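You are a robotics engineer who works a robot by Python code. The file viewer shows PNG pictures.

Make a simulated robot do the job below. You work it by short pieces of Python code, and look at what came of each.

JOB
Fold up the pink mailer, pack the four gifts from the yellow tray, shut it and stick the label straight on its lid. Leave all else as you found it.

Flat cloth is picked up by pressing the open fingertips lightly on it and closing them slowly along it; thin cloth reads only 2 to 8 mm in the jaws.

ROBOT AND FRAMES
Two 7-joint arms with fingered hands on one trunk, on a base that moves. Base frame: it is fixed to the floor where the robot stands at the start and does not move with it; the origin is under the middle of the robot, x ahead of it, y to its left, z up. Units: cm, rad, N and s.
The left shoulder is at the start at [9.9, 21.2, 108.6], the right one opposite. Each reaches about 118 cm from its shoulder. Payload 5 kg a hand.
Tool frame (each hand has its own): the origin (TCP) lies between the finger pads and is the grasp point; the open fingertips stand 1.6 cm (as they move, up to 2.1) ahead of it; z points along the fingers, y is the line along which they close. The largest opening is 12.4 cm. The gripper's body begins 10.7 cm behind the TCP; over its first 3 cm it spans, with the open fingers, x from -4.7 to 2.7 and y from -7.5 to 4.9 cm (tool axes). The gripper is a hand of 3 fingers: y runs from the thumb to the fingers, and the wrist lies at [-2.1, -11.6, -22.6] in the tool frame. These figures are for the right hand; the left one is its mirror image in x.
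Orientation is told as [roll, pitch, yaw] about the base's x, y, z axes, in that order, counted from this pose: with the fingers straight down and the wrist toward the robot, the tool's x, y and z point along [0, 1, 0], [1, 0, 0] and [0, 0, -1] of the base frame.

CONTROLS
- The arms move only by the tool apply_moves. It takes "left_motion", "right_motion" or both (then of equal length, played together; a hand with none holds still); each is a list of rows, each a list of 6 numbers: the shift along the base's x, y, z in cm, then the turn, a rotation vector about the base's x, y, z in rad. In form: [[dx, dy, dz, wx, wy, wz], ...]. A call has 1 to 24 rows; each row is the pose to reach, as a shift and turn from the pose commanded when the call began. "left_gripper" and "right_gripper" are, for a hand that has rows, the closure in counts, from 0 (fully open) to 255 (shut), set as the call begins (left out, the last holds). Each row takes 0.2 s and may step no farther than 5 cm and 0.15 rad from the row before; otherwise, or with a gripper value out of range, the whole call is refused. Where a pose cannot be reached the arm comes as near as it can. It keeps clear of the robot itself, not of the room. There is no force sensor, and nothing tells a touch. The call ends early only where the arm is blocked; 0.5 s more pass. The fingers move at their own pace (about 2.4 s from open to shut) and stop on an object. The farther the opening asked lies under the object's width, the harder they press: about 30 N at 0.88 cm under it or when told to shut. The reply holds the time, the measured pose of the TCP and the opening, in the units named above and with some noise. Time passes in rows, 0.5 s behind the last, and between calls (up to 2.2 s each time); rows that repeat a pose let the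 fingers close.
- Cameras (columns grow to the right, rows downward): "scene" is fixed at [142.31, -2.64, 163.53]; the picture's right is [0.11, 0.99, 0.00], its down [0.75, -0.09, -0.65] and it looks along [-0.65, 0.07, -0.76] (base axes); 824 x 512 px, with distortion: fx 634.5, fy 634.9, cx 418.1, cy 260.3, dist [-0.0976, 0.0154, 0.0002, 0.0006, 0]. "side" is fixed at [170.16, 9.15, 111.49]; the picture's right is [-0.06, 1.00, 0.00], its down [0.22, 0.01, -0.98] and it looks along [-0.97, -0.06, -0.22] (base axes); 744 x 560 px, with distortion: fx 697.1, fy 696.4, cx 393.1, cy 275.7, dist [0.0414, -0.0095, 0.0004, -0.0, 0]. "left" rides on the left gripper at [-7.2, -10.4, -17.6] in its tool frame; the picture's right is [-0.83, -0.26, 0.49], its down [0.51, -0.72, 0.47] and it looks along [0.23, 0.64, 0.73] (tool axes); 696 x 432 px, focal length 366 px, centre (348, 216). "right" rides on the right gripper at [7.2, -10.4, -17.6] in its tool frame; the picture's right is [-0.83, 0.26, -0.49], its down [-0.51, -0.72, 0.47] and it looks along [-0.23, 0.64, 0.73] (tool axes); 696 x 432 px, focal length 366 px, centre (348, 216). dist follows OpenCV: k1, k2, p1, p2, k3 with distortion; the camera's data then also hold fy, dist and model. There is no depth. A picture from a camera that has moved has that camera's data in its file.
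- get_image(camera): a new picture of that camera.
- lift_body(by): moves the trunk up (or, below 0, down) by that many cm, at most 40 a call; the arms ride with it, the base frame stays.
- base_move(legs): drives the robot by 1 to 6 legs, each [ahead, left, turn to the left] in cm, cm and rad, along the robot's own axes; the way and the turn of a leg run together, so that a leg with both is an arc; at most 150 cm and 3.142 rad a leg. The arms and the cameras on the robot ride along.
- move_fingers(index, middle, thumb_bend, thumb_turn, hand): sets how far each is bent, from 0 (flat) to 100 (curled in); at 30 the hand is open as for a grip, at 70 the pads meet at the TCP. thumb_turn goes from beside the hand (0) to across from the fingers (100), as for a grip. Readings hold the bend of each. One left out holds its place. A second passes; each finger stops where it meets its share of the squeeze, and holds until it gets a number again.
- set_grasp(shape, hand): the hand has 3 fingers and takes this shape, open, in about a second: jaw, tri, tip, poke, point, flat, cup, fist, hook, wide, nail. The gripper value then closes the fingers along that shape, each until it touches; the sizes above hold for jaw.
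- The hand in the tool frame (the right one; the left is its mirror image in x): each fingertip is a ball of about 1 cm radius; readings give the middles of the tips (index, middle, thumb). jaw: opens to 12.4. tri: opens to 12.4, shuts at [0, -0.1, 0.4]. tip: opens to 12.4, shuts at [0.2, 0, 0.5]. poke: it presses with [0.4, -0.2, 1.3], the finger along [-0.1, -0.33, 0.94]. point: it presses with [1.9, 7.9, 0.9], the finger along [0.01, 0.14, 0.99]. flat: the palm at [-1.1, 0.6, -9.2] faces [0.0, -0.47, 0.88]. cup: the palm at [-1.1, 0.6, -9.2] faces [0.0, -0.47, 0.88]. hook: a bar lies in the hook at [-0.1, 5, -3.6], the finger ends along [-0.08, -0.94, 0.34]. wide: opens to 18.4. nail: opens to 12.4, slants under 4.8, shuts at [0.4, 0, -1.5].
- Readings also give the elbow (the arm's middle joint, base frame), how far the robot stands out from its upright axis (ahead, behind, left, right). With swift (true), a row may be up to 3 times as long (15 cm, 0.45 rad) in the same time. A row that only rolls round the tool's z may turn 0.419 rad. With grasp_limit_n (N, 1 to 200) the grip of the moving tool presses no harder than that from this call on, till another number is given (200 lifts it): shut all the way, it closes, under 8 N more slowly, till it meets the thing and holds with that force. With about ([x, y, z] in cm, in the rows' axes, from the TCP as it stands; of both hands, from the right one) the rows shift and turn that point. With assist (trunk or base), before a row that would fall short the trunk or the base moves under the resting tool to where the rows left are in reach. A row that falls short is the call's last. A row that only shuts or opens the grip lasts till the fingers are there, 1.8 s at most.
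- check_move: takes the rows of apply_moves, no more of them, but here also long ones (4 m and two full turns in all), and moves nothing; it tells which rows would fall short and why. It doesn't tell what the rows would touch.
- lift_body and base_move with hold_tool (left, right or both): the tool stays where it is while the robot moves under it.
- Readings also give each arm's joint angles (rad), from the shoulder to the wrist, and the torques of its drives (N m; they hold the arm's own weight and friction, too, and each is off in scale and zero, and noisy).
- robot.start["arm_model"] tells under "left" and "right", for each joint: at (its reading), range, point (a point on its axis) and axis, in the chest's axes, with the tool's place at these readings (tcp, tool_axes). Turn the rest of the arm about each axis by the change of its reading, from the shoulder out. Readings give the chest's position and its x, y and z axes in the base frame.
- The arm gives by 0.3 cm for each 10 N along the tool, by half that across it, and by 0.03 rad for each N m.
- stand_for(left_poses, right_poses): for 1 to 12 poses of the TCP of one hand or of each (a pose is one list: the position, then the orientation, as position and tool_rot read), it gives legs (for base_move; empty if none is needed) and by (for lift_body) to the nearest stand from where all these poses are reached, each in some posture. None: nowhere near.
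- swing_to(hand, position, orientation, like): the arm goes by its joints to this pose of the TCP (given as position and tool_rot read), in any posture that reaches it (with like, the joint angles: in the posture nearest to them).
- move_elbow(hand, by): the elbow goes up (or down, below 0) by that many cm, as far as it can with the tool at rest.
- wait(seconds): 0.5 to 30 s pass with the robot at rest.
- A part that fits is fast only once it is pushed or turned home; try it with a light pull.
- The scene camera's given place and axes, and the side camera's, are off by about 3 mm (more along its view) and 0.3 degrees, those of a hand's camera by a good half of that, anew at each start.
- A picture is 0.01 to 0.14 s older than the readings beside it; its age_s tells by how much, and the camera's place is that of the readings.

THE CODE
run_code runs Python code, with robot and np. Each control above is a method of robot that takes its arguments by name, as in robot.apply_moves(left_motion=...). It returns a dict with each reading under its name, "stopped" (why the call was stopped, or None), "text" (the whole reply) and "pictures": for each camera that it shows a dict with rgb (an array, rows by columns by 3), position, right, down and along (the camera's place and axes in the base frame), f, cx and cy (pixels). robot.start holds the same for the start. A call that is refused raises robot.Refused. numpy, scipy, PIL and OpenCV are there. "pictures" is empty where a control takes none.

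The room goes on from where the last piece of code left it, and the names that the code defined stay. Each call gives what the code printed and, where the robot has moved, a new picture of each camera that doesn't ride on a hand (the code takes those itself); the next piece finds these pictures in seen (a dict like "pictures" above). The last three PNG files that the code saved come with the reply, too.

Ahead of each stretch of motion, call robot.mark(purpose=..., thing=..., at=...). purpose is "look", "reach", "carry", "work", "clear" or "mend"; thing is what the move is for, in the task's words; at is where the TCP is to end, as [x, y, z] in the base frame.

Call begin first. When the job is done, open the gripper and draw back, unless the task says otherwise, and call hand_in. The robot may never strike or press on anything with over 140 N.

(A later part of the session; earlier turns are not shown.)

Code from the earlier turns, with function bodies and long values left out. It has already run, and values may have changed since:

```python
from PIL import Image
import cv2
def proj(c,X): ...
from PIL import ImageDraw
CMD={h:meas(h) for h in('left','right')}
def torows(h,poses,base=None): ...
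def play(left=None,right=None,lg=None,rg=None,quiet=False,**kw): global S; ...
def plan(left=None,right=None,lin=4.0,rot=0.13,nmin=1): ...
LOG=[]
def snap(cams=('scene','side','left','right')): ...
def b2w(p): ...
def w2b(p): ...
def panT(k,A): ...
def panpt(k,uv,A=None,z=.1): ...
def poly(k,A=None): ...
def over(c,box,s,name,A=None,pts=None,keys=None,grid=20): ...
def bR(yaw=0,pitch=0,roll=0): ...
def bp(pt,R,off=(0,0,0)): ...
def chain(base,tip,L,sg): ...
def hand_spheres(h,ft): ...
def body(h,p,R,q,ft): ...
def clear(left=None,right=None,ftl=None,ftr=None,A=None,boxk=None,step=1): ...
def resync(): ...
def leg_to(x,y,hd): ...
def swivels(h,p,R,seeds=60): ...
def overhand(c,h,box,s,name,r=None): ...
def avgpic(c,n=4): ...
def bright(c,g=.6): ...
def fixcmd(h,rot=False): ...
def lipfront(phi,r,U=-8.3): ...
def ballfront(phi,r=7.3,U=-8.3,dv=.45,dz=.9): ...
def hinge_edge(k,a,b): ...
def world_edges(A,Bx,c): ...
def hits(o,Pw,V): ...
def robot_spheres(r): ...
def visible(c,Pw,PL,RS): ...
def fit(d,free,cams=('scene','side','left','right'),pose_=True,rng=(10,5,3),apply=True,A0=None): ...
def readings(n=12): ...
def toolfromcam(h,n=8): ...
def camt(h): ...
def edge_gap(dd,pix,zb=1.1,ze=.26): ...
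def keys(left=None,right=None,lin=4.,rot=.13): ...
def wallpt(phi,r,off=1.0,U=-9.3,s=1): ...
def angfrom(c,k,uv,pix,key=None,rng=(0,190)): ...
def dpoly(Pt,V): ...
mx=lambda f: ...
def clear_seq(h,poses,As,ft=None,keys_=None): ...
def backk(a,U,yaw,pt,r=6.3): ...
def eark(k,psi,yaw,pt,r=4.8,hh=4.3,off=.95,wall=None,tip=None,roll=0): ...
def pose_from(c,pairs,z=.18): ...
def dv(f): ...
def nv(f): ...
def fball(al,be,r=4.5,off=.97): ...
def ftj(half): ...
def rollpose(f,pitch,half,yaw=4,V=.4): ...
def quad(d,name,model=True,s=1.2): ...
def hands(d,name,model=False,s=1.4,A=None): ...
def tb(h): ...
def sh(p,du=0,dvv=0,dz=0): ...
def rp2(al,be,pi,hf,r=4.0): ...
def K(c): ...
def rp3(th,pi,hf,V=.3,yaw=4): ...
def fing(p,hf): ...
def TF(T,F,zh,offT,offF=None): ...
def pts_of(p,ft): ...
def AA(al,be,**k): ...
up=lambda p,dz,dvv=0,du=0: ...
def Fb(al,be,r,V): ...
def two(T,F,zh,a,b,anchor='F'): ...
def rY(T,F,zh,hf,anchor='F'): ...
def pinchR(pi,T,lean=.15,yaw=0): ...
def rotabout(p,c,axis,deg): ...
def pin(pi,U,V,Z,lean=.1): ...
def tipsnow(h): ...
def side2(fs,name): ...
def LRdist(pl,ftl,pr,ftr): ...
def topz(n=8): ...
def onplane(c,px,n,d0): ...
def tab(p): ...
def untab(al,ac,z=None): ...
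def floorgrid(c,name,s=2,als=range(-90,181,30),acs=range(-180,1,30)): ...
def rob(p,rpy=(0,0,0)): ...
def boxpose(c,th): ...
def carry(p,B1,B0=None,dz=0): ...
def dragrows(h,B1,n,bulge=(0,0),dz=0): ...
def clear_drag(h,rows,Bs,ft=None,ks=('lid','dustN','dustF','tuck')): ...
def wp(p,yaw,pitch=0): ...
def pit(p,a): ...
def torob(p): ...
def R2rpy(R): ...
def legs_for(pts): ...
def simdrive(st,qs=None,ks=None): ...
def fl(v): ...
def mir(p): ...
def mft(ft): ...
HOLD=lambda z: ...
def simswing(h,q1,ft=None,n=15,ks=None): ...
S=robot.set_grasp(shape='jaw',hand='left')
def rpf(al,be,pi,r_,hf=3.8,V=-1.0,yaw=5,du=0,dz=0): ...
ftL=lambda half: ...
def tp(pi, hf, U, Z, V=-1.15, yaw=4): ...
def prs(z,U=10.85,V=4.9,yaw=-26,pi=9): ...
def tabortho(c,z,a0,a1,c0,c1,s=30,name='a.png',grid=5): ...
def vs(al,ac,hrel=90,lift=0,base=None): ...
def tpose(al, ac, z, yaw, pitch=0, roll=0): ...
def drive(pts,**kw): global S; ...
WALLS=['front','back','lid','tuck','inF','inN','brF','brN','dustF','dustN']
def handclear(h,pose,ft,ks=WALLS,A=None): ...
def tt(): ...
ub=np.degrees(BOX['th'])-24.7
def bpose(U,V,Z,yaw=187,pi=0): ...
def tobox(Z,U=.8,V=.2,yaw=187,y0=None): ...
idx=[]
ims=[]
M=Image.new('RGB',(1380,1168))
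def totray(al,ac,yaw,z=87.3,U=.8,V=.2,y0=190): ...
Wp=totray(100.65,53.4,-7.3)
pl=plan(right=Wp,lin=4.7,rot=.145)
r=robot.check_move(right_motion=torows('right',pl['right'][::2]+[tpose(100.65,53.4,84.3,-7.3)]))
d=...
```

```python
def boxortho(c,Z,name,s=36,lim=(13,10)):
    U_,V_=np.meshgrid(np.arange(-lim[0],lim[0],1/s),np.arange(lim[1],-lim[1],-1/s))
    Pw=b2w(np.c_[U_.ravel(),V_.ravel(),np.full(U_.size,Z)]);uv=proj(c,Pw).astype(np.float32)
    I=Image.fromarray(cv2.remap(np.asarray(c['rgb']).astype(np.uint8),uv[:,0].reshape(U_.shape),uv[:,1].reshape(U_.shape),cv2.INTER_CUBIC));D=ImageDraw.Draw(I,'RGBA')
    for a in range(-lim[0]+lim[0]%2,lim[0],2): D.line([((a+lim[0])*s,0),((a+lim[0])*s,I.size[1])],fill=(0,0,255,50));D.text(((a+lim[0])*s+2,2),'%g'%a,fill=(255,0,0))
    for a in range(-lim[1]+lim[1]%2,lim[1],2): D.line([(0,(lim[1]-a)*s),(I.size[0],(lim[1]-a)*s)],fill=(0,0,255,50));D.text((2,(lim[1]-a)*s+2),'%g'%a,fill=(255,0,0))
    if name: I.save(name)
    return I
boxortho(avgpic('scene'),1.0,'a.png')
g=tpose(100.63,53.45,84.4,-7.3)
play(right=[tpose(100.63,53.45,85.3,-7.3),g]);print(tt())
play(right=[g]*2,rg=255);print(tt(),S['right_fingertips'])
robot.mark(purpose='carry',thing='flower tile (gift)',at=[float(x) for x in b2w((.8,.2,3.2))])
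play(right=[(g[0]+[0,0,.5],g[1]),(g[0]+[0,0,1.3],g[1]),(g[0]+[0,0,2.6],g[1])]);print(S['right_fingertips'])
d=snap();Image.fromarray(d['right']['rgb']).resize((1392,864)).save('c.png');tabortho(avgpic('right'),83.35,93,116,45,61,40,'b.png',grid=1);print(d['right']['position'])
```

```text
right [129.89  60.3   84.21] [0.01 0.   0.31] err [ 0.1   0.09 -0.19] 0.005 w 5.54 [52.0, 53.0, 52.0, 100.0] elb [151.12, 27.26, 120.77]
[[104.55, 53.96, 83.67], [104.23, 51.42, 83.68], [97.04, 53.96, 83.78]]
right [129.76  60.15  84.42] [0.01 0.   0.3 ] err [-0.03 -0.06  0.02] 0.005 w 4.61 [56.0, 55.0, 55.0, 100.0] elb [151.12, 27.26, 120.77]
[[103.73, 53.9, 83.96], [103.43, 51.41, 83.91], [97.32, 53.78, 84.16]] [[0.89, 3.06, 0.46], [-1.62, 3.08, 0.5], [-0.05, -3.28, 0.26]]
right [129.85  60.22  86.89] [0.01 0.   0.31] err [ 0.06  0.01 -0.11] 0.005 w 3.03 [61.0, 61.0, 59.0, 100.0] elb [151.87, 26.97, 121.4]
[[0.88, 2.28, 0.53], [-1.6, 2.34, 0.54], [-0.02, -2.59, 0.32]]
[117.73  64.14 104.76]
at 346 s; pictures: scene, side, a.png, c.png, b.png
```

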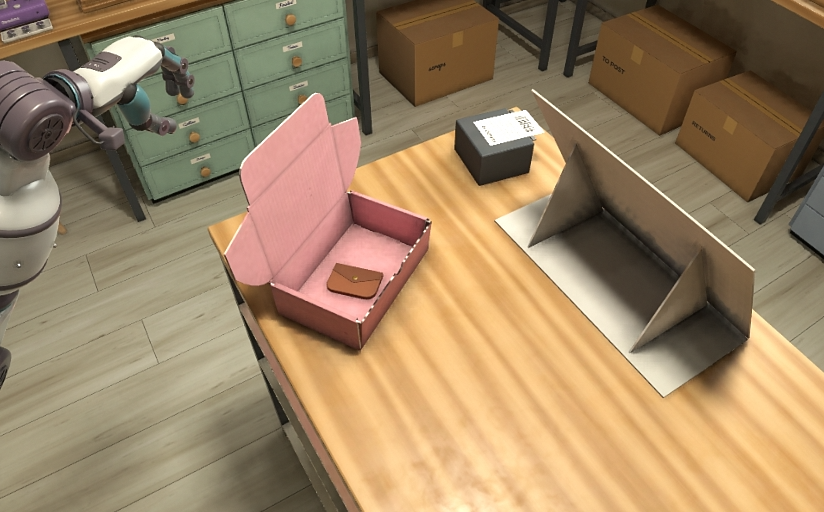

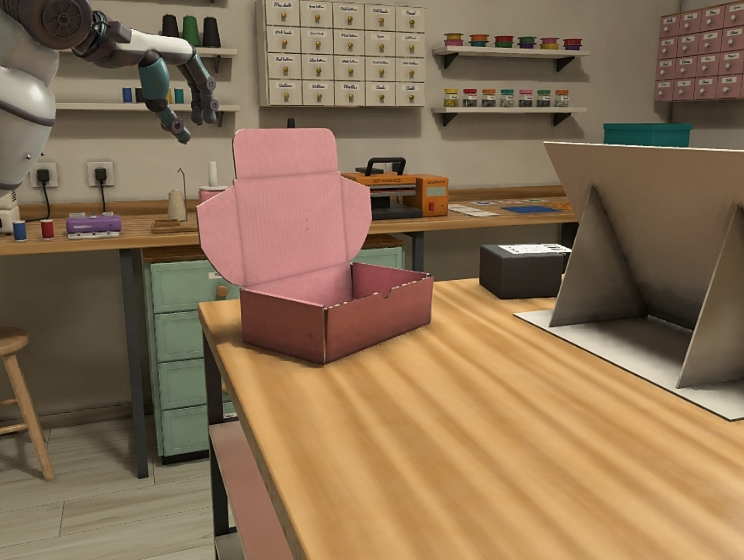

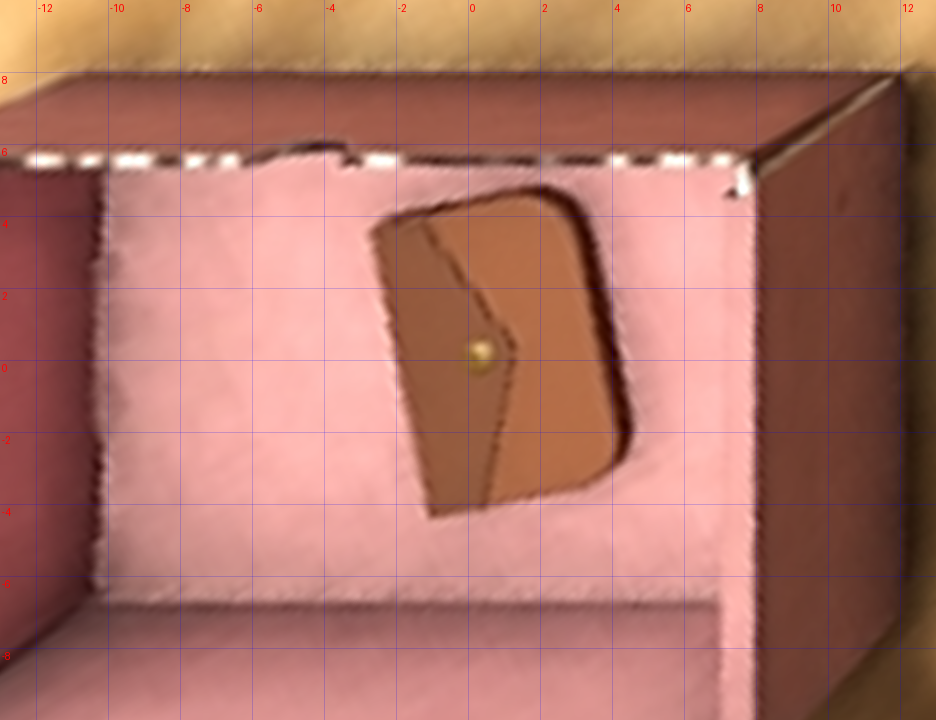

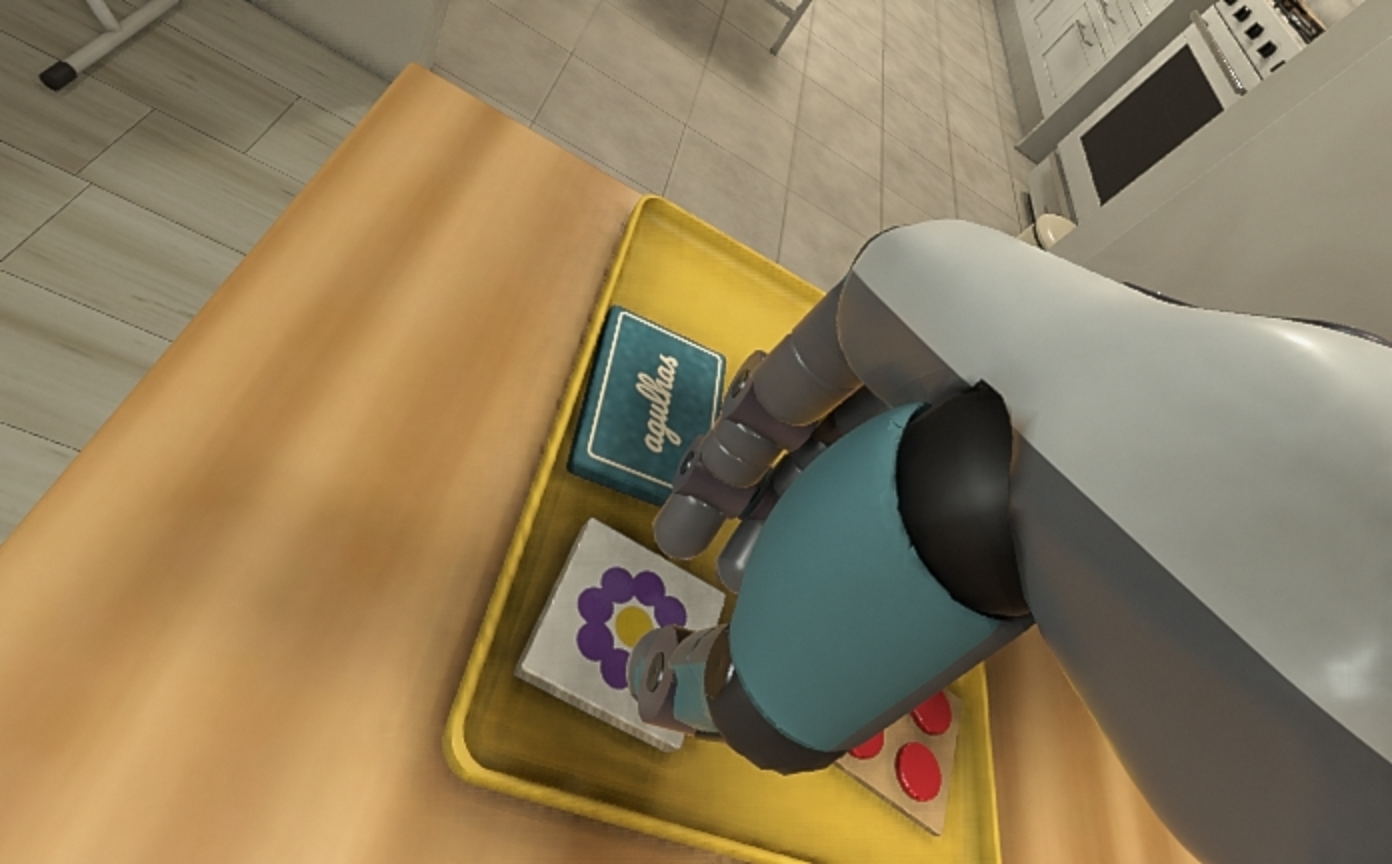

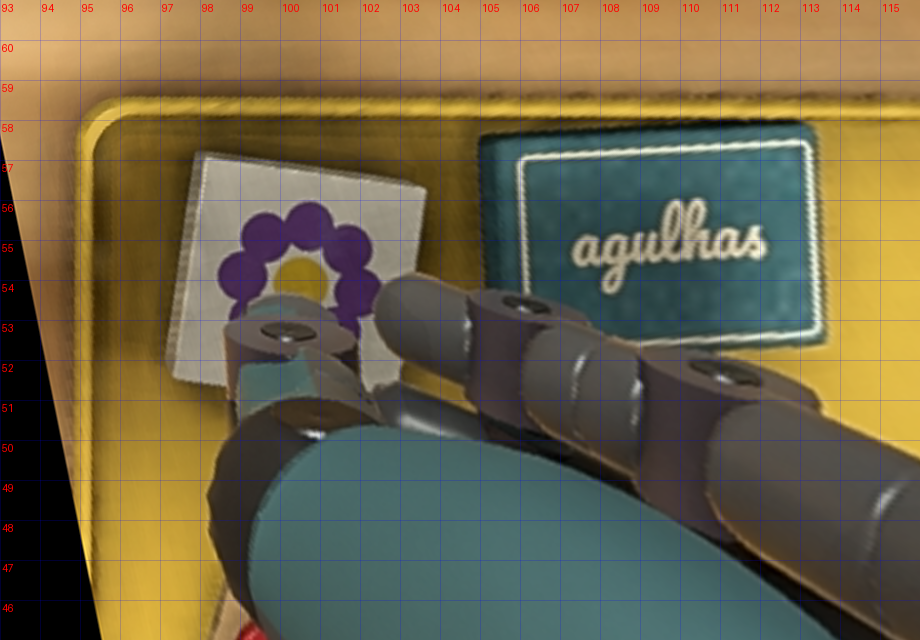

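```python
robot.mark(purpose='mend',thing='flower tile (gift)',at=[float(x) for x in untab(100.5,53.5,83.85)])
play(right=[tpose(100.45,53.5,86.6,-8),tpose(100.45,53.5,86.2,-8),tpose(100.45,53.5,85.8,-8),tpose(100.45,53.5,85.5,-8)],rg=138);print(tt(),S['right_fingertips'])
if abs(S['right_fingertips'][0][1]-S['right_fingertips'][2][1]-7.65)<.3:
    g=tpose(100.62,53.5,83.8,-8,-.8)
    play(right=[tpose(100.45,53.5,84.6,-8),tpose(100.47,53.5,83.9,-8,-.8)]);print(tt())
    play(right=[g]*2,rg=255);print(tt(),S['right_fingertips'])
    play(right=[(g[0]+[0,0,z],g[1]) for z in(.35,.7,1.05,1.4,1.8,2.2,2.6)]);print(S['right_fingertips'])
d=snap();Image.fromarray(d['right']['rgb']).resize((1392,864)).save('c.png');tabortho(avgpic('right'),83.35,93,116,45,61,40,'b.png',grid=1);print(d['right']['position'],tipsnow('right'))
```

```text
right [129.67  60.3   85.4 ] [ 0.   -0.    0.29] err [ 0.07  0.12 -0.1 ] 0.005 w 5.51 [52.0, 52.0, 54.0, 100.0] elb [150.93, 27.33, 121.02]
[[104.35, 53.9, 84.87], [104.03, 51.41, 84.84], [96.72, 54.13, 85.06]] [[0.84, 3.71, 0.54], [-1.67, 3.74, 0.56], [0.01, -3.88, 0.34]]
right [129.82  60.38  84.04] [ 0.01 -0.01  0.3 ] err [0.2  0.19 0.14] 0.010 w 5.57 [52.0, 52.0, 54.0, 100.0] elb [150.87, 26.98, 120.41]
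[[104.53, 53.93, 83.56], [104.22, 51.44, 83.52], [96.83, 54.2, 83.63]]
right [129.81  60.4   84.05] [ 0.01 -0.01  0.29] err [0.05 0.15 0.25] 0.011 w 4.92 [55.0, 54.0, 54.0, 100.0] elb [150.92, 26.87, 120.41]
[[104.16, 54.04, 83.62], [103.86, 51.56, 83.53], [97.08, 54.08, 83.69]] [[0.88, 3.34, 0.46], [-1.61, 3.38, 0.53], [-0.04, -3.68, 0.34]]
right [130.01  60.38  86.33] [ 0.01 -0.01  0.29] err [ 0.25  0.13 -0.07] 0.008 w 3.86 [60.0, 57.0, 58.0, 100.0] elb [151.35, 27.06, 121.28]
[[0.75, 2.59, 0.44], [-1.5, 3.09, 0.46], [-0.04, -2.6, 0.24]]
[117.61  64.22 103.92] [[10.48 86.8   3.8 ]
 [12.56 85.67  3.8 ]
 [ 7.72 82.3   3.9 ]]
at 351 s; pictures: scene, side, c.png, b.png
```

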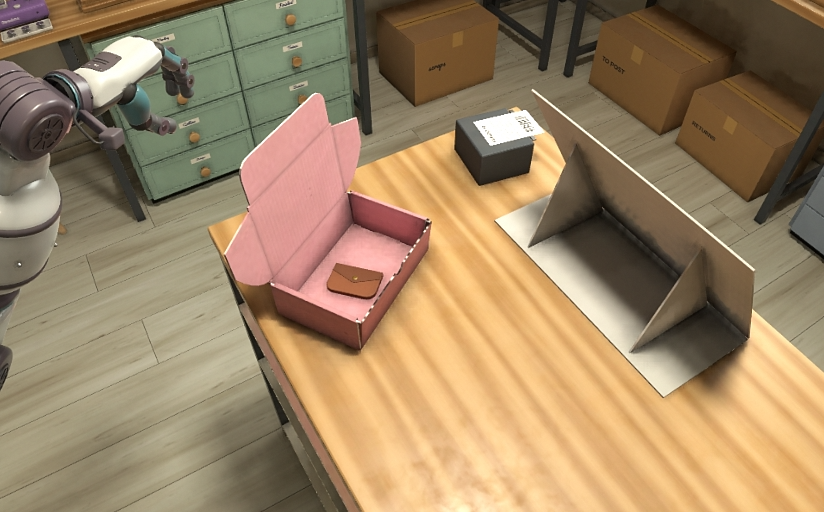

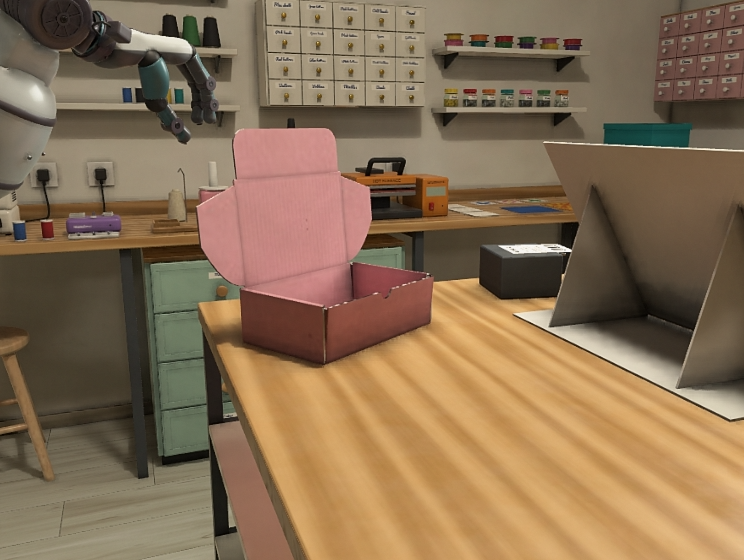

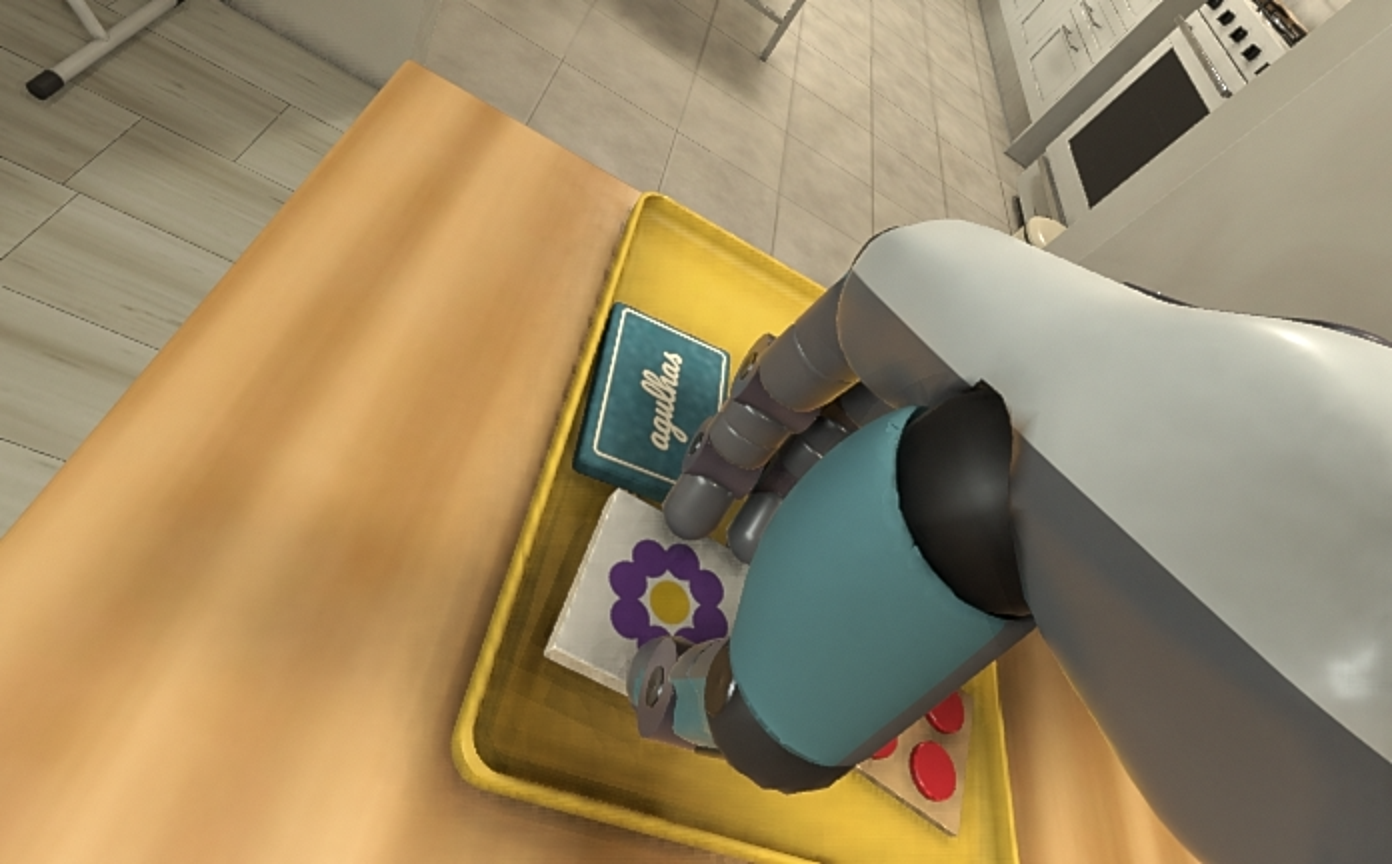

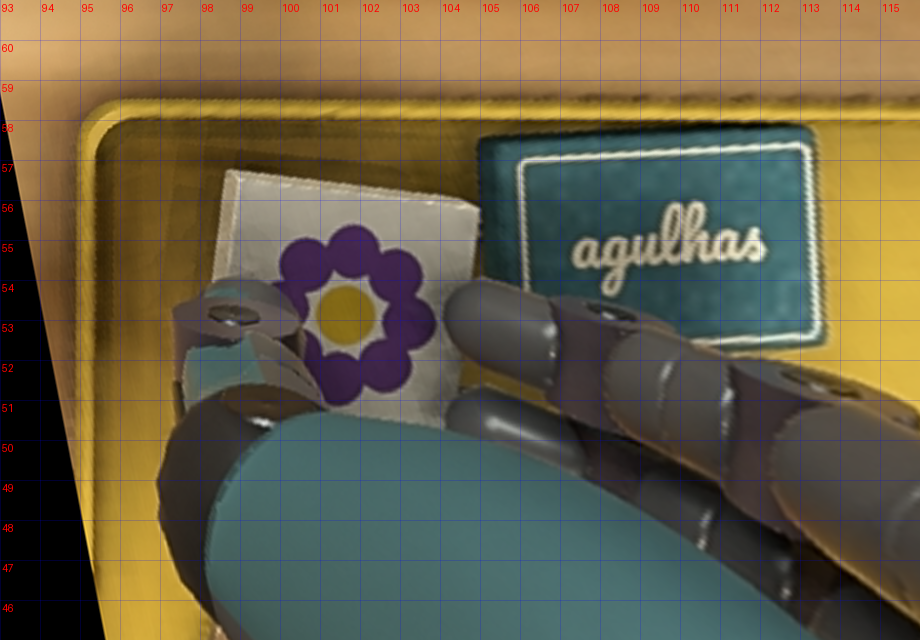

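```python
Wp=[tpose(100.3,53.2,88.3,-6)]+tobox(3.3,U=.9,V=.6,yaw=190);pl=plan(right=Wp,lin=4.4,rot=.14);print(len(pl['right']))
fin=bpose(.9,.6,3.35,190)
clear(right=pl['right']+[fin],ftr=ftj(3.2),boxk=WALLS)
r=robot.check_move(right_motion=torows('right',pl['right'][::2]+[fin]));print(r['text'][:60])
if r['text'].startswith('every row') and len(pl['right'])<24:
    robot.mark(purpose='carry',thing='flower tile (gift)',at=[float(x) for x in fin[0]])
    play(right=pl['right']+[fin]);print(tb('right'))
    d=snap();Image.fromarray(d['right']['rgb']).resize((1392,864)).save('c.png')
```

```text
22
right q [ 2.1   0.12 -1.91  1.63  0.9  -1.02  1.39] elbow [122.49  16.06 122.54]
{'r:board': (4.8, 'cam', 4), 'r:table': (1.9, 'index', 22), 'r:tray': (3.5, 'thumb', 0), 'r:front': (4.0, 'middle', 19), 'r:back': (5.1, 'index', 22), 'r:lid': (3.1, 'cam', 22), 'r:tuck': (3.4, 'cam', 22), 'r:inF': (4.8, 'thumb', 22), 'r:inN': (4.3, 'middle', 22), 'r:brF': (4.8, 'thumb', 22), 'r:brN': (4.3, 'middle', 22), 'r:dustF': (2.8, 'cam', 22), 'L-R': (14.8, 'cam', 'cam', 19)}
every row is in reach
right fingertips at the last pose, as 
right [76.48 -4.45 85.55] [ 0.   -0.    2.72] err [ 0.27 -0.02  0.1 ] 0.005 w 3.55 [60.0, 57.0, 59.0, 100.0] elb [122.35, 15.98, 122.77]
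[[-1.28 -0.61  3.  ]
 [-2.21  1.79  2.95]
 [ 3.69  1.22  3.21]]
at 356 s; pictures: scene, side, c.png
```

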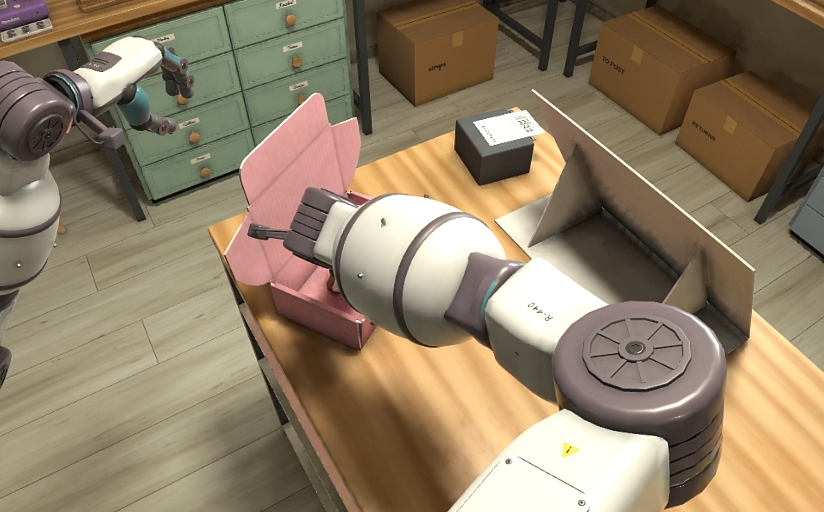

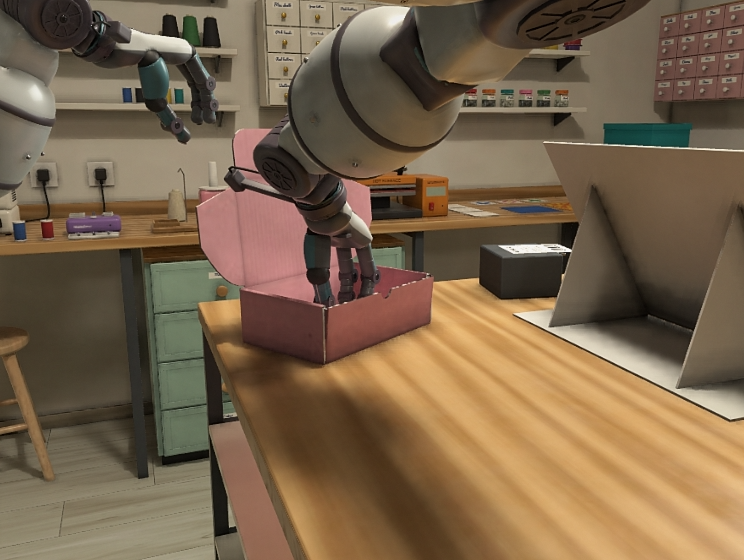

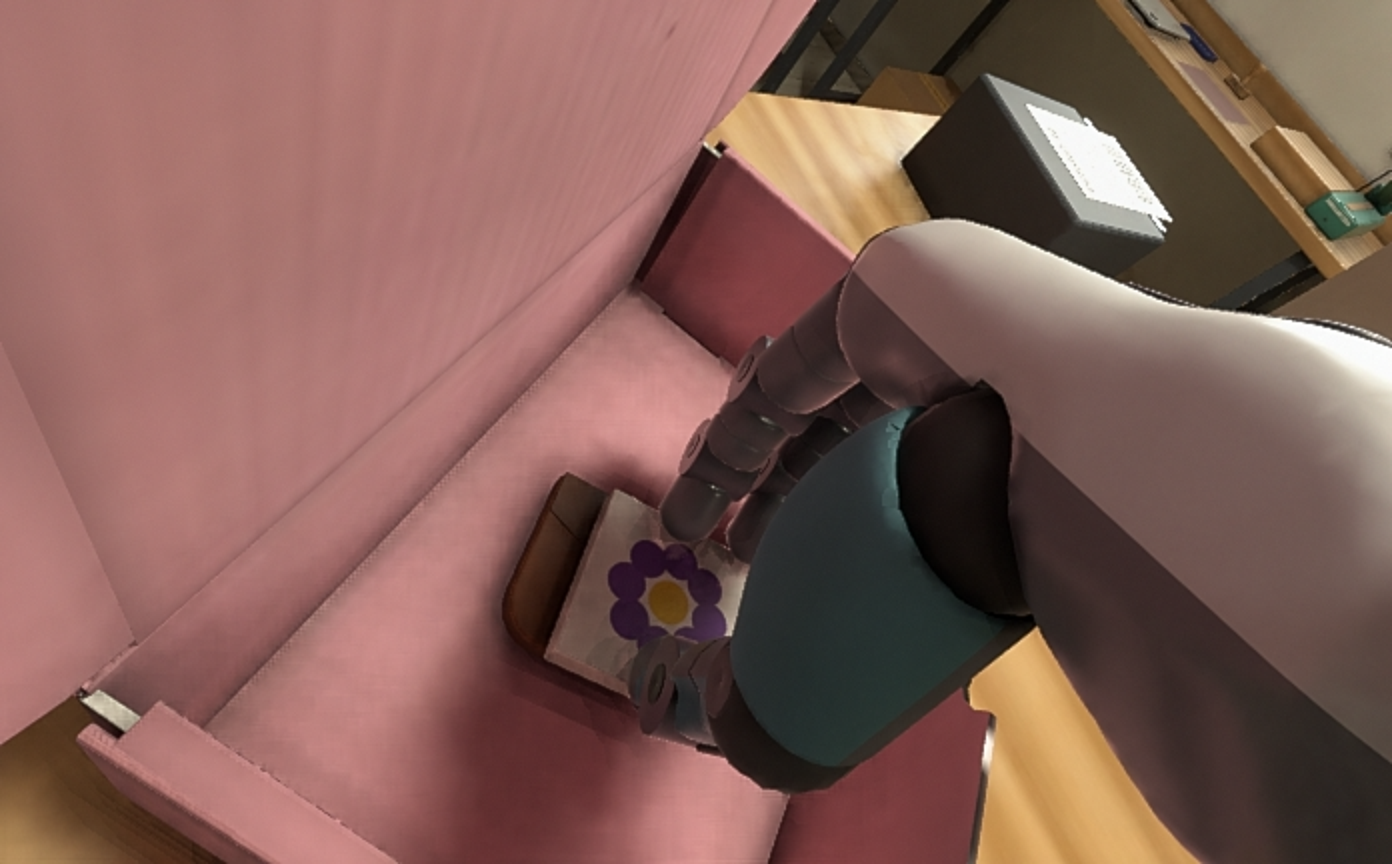

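```python
Wp=totray(109.45,55.2,2.8,z=86.5,U=.9,V=.6);Wp[4]=tpose(99,46,91.5,12);pl=plan(right=Wp,lin=4.8,rot=.145);print(len(pl['right']))
g=tpose(109.45,55.2,83.8,2.8,-.8)
clear(right=pl['right']+[g],ftr=ftj(5.35),boxk=WALLS)
r=robot.check_move(right_motion=torows('right',pl['right'][::2]+[g]));print(r['text'][:60])
if r['text'].startswith('every row'):
    robot.mark(purpose='clear',thing='flower tile (gift)',at=[float(x) for x in CMD['right'][0]])
    play(right=[CMD['right']],rg=140)
    robot.mark(purpose='reach',thing='teal needle book (gift)',at=[float(x) for x in g[0]])
    play(**pl,rg=76)
    d=snap();c5=avgpic('right',8)
    Image.fromarray(np.asarray(c5['rgb']).astype(np.uint8)).resize((1392,864)).save('c.png')
    tabortho(c5,83.35,98,121,45,61,52,'a.png',grid=1);print(S['right_fingertips'],tab(c5['position']),c5['position'],tt())
```

```text
22
right q [ 2.06  0.86 -2.01  0.98  1.21 -1.48  2.05] elbow [155.39  26.93 120.95]
{'r:table': (0.2, 'thumb', 22), 'r:tray': (0.7, 'index', 22), 'r:front': (3.1, 'index', 2), 'r:back': (5.6, 'index', 0), 'r:lid': (5.0, 'cam', 0), 'r:tuck': (3.9, 'cam', 0), 'r:inF': (4.0, 'thumb', 0), 'r:inN': (4.2, 'middle', 0), 'r:brF': (4.0, 'thumb', 0), 'r:brN': (4.2, 'middle', 0), 'r:dustF': (5.5, 'cam', 0), 'r:dustN': (7.8, 'index', 0), 'L-R': (15.4, 'cam', 'cam', 1)}
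every row is in reach
right fingertips at the last pose, as 
right [76.36 -4.44 85.35] [ 0.   -0.    2.72] err [ 0.15 -0.01 -0.1 ] 0.005 w 5.64 [52.0, 52.0, 52.0, 100.0] elb [122.59, 15.94, 122.79]
right [137.27  65.53  86.27] [0.   0.   0.48] err [ 0.2   0.04 -0.23] 0.005 w 8.74 [42.0, 42.0, 42.0, 99.0] elb [156.44, 26.82, 122.04]
[[0.83, 5.29, 0.51], [-1.53, 5.28, 0.53], [-0.03, -5.42, 0.42]] [99.03 61.96] [124.78  67.27 104.14] [[114.89, 56.24, 85.74], [115.0, 53.88, 85.71], [104.24, 54.87, 85.87]]
at 362 s; pictures: scene, side, c.png, a.png
```

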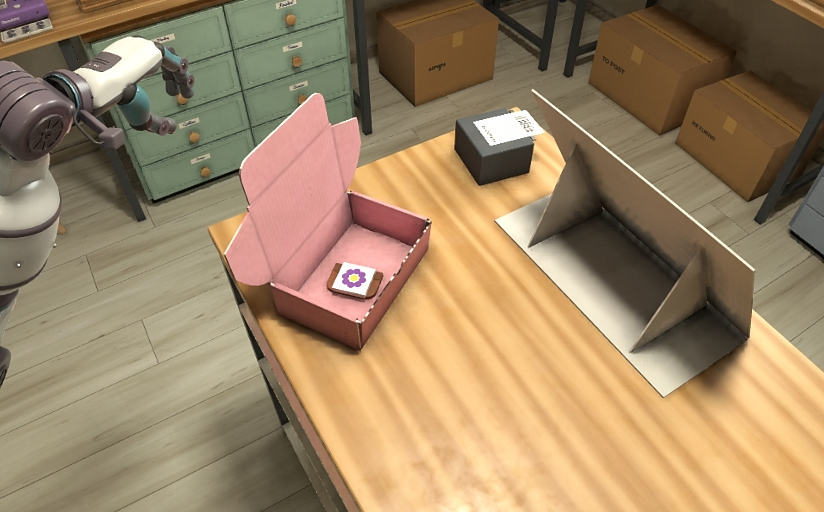

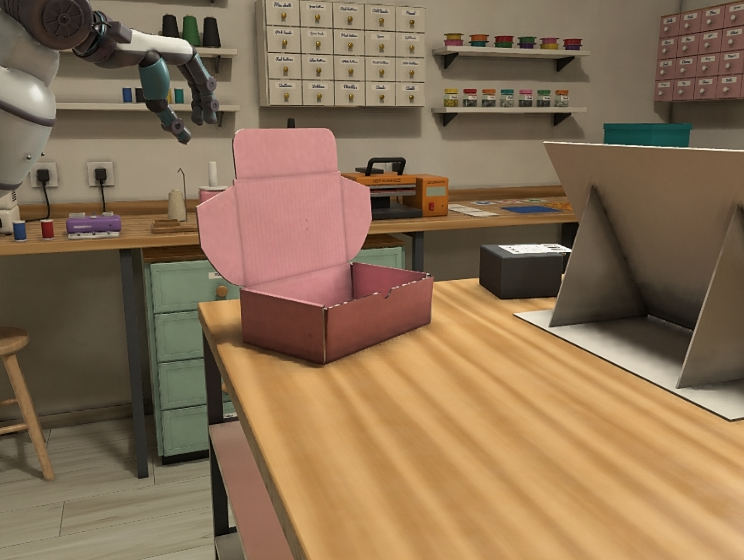

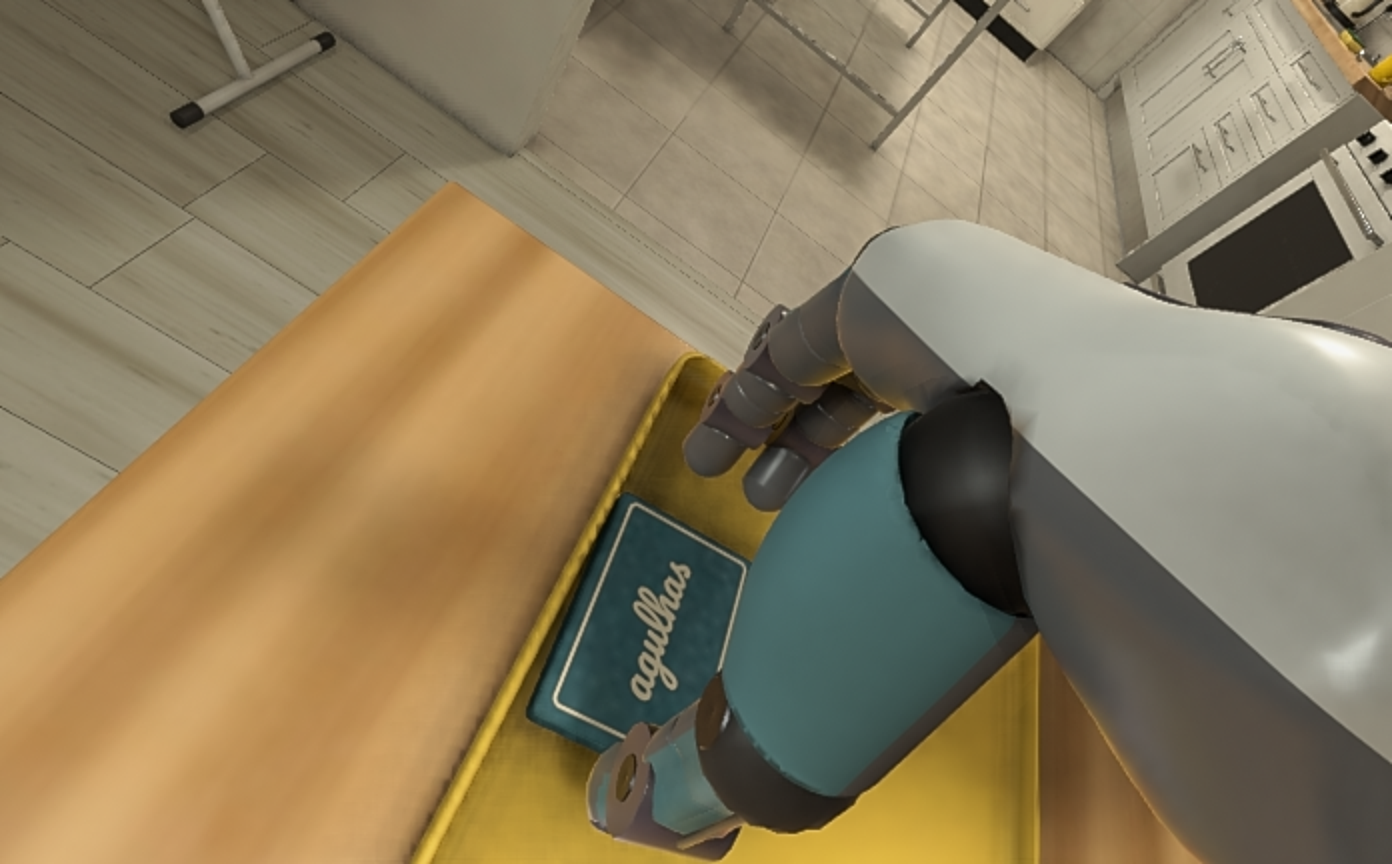

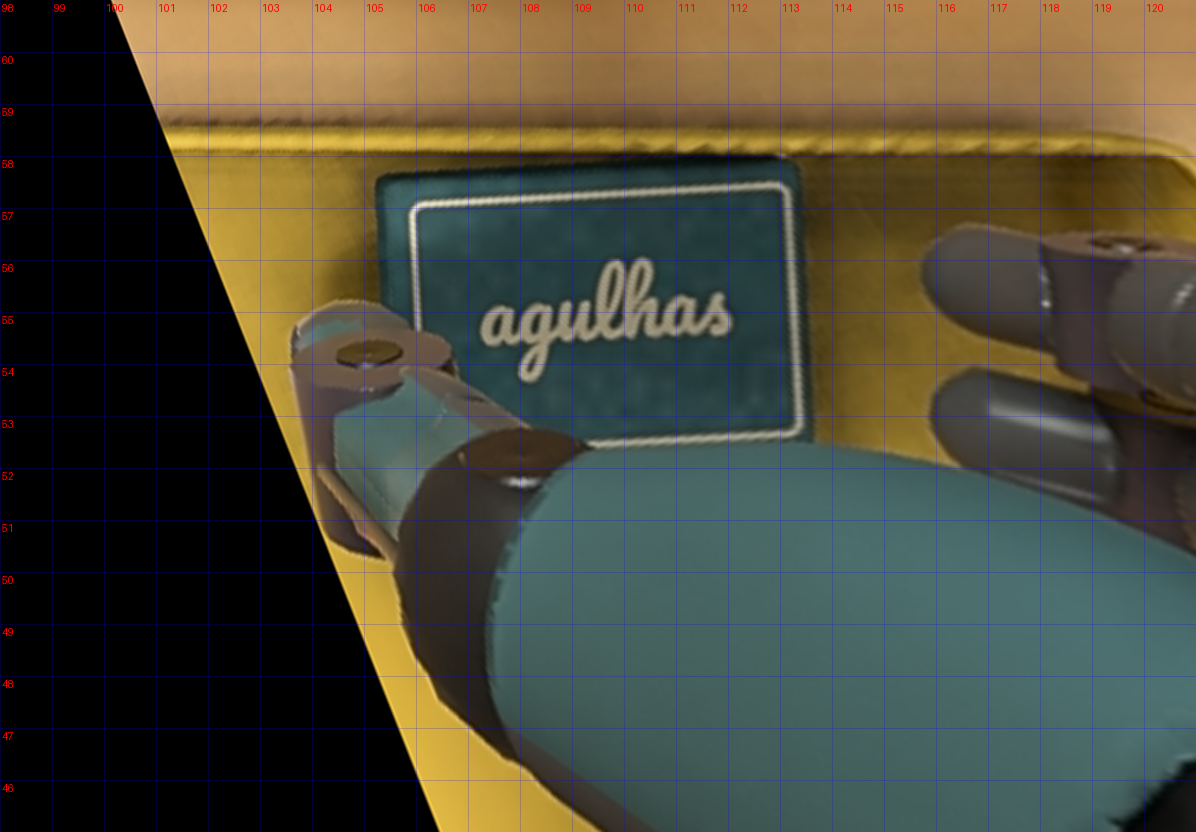

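```python
g=tpose(109.3,55.1,83.82,2.8,-.6)
play(right=[tpose(109.3,55.1,84.7,2.8),g]);print(tt())
play(right=[g]*2,rg=255);print(tt(),S['right_fingertips'])
robot.mark(purpose='carry',thing='teal needle book (gift)',at=[float(x) for x in b2w((.9,.6,4.2))])
play(right=[(g[0]+[0,0,z],g[1]) for z in(.35,.7,1.05,1.4,1.8,2.2,2.6)]);print(S['right_fingertips'])
d=snap();Image.fromarray(d['right']['rgb']).resize((1392,864)).save('c.png');tabortho(avgpic('right'),83.35,98,121,45,61,40,'b.png',grid=1);print(d['right']['position'],tipsnow('right'))
```

```text
right [137.02  65.42  83.9 ] [ 0.01 -0.01  0.48] err [0.04 0.09 0.08] 0.006 w 8.74 [42.0, 42.0, 42.0, 99.0] elb [155.61, 26.97, 120.75]
[[114.63, 56.25, 83.44], [114.73, 53.89, 83.41], [103.97, 54.87, 83.43]]
right [136.99  65.41  83.9 ] [ 0.01 -0.01  0.48] err [0.01 0.08 0.08] 0.006 w 7.63 [46.0, 47.0, 45.0, 99.0] elb [155.61, 26.97, 120.75]
[[113.87, 56.14, 83.51], [113.97, 53.77, 83.5], [104.22, 54.89, 83.52]] [[0.75, 4.56, 0.44], [-1.62, 4.55, 0.43], [-0.03, -5.14, 0.33]]
right [137.2   65.54  86.44] [ 0.   -0.01  0.48] err [0.22 0.21 0.02] 0.004 w 6.89 [47.0, 47.0, 48.0, 99.0] elb [156.19, 26.74, 121.76]
[[0.78, 4.49, 0.53], [-1.56, 4.51, 0.48], [0.04, -4.89, 0.39]]
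[124.36  67.09 103.96] [[13.97 96.85  3.8 ]
 [16.06 95.72  3.8 ]
 [10.2  88.29  3.8 ]]
at 366 s; pictures: scene, side, c.png, b.png
```

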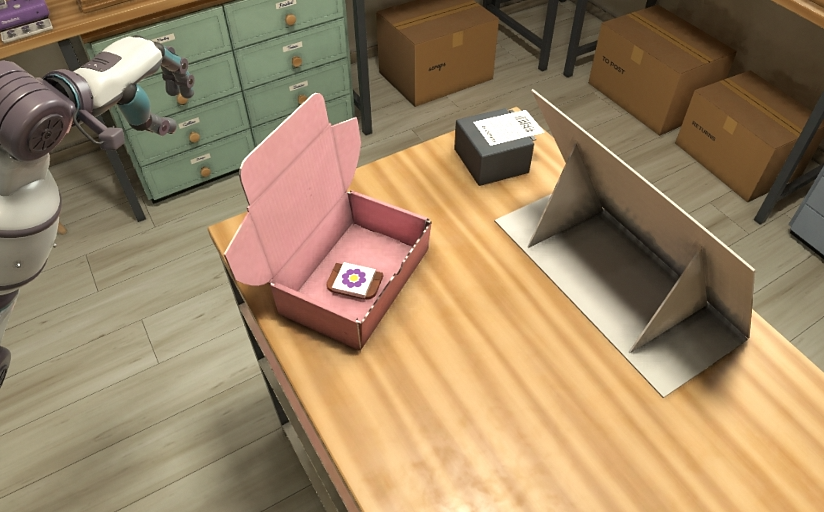

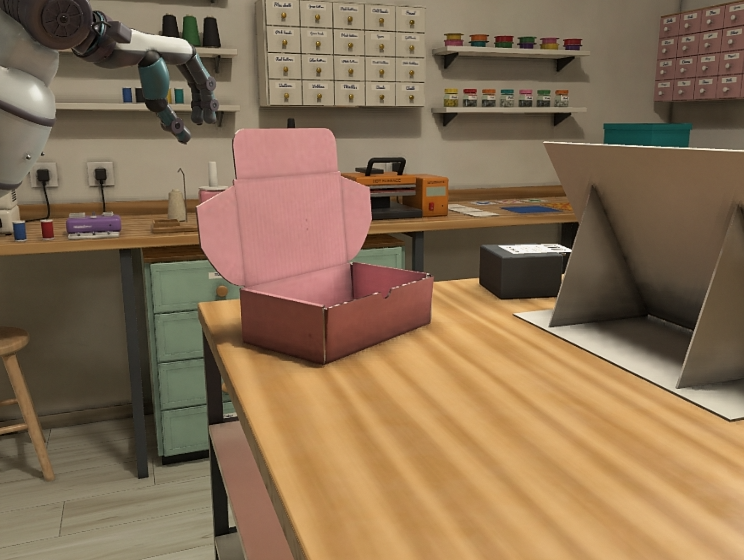

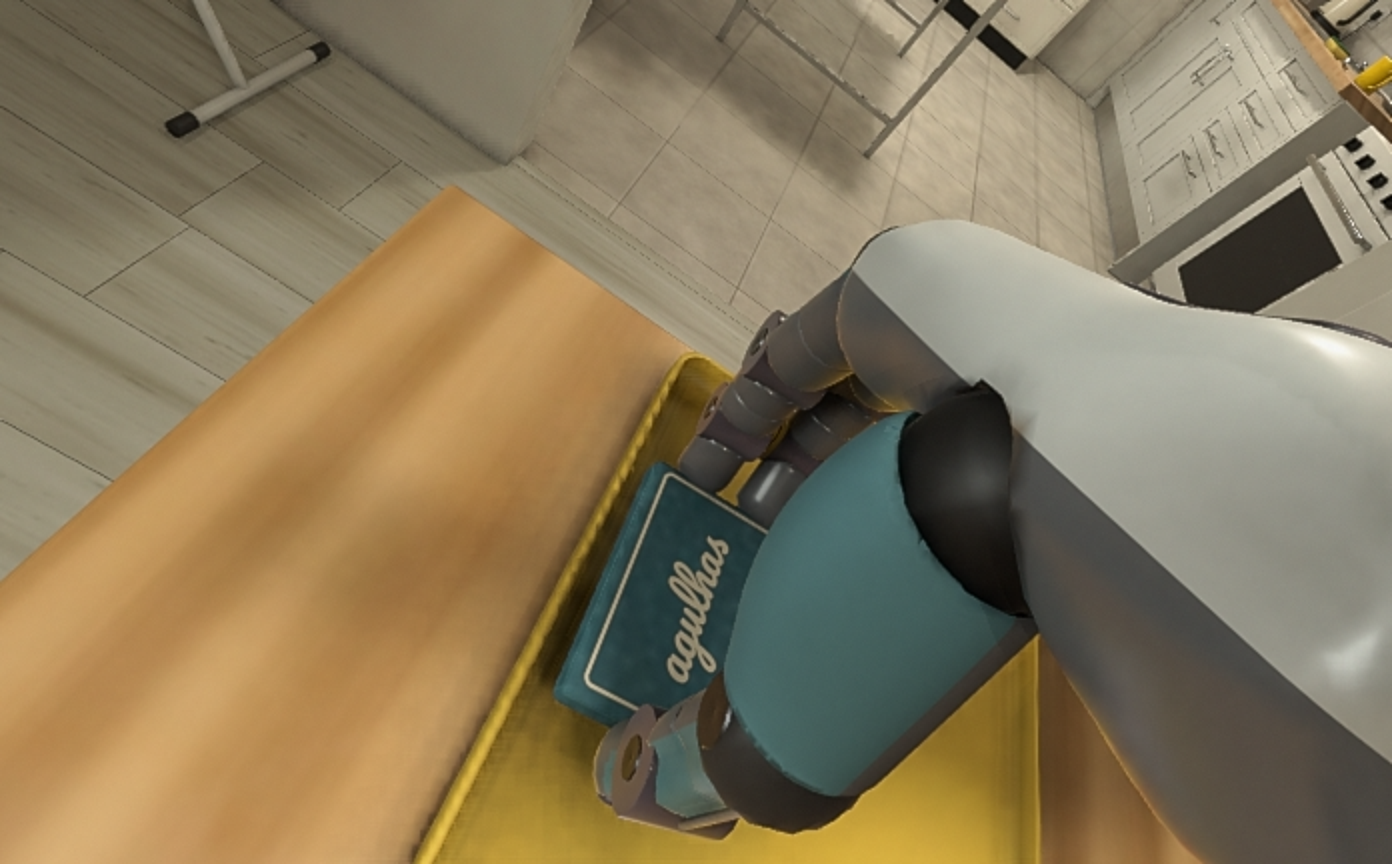

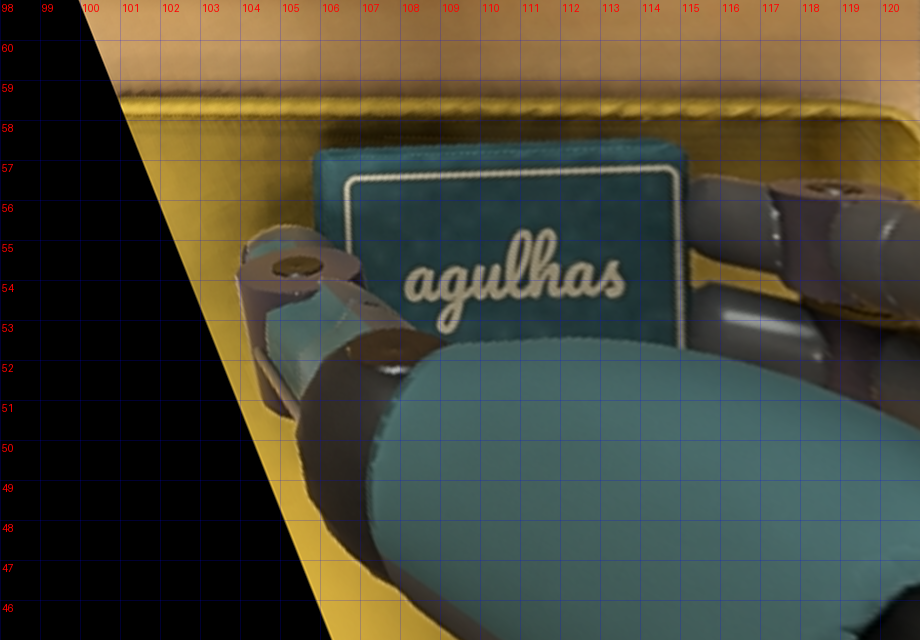

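```python
Wp=[tpose(108.6,54.4,88.2,4),tpose(97,46,89.5,20)]+tobox(3.2,U=.6,V=.5,yaw=190)[1:];pl=plan(right=Wp,lin=4.5,rot=.14);print(len(pl['right']))
fin=bpose(.6,.5,3.5,190)
clear(right=pl['right']+[fin],ftr=ftj(4.8),boxk=WALLS)
r=robot.check_move(right_motion=torows('right',pl['right'][::2]+[fin]));print(r['text'][:60])
if r['text'].startswith('every row') and len(pl['right'])<=24:
    play(right=pl['right']);print(tb('right'),S['right_fingertips'])
    ft=S['right_fingertips'];dist=ft[1][1]-ft[2][1]
    if dist>7:
        h=np.sqrt(max(0,1-(min(dist-7.5,1.93)/1.93)**2))*.9+.1;fin=bpose(.6,.5,3.35+h,190);print(dist,h)
        play(right=[fin])
    d=snap();Image.fromarray(d['right']['rgb']).resize((1392,864)).save('c.png')
```

```text
23
right q [ 2.09  0.11 -1.91  1.62  0.9  -1.01  1.39] elbow [122.3   15.89 122.8 ]
{'r:table': (2.0, 'index', 23), 'r:tray': (3.9, 'thumb', 2), 'r:front': (4.2, 'middle', 20), 'r:back': (4.9, 'index', 23), 'r:lid': (2.9, 'cam', 23), 'r:tuck': (3.1, 'cam', 23), 'r:inF': (4.0, 'thumb', 23), 'r:inN': (3.2, 'middle', 23), 'r:brF': (4.0, 'thumb', 23), 'r:brN': (3.2, 'middle', 23), 'r:dustF': (2.7, 'cam', 23), 'r:dustN': (7.2, 'index', 23), 'L-R': (14.9, 'cam', 'cam', 20)}
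every row is in reach
right fingertips at the last pose, as 
right [75.87 -4.25 86.44] [0.   0.   2.72] err [-0.03  0.1  -0.06] 0.004 w 6.89 [47.0, 47.0, 48.0, 99.0] elb [122.46, 16.09, 123.64]
[[-3.67 -1.06  3.81]
 [-4.19  1.33  3.85]
 [ 5.38  1.38  3.89]] [[0.88, 4.4, 0.52], [-1.56, 4.51, 0.48], [0.02, -4.93, 0.46]]
9.44 0.1
right [75.81 -4.19 85.82] [0.   0.   2.72] err [-0.09  0.16  0.27] 0.004 w 6.9 [47.0, 47.0, 49.0, 99.0] elb [122.21, 16.03, 123.09]
at 371 s; pictures: scene, side, c.png
```

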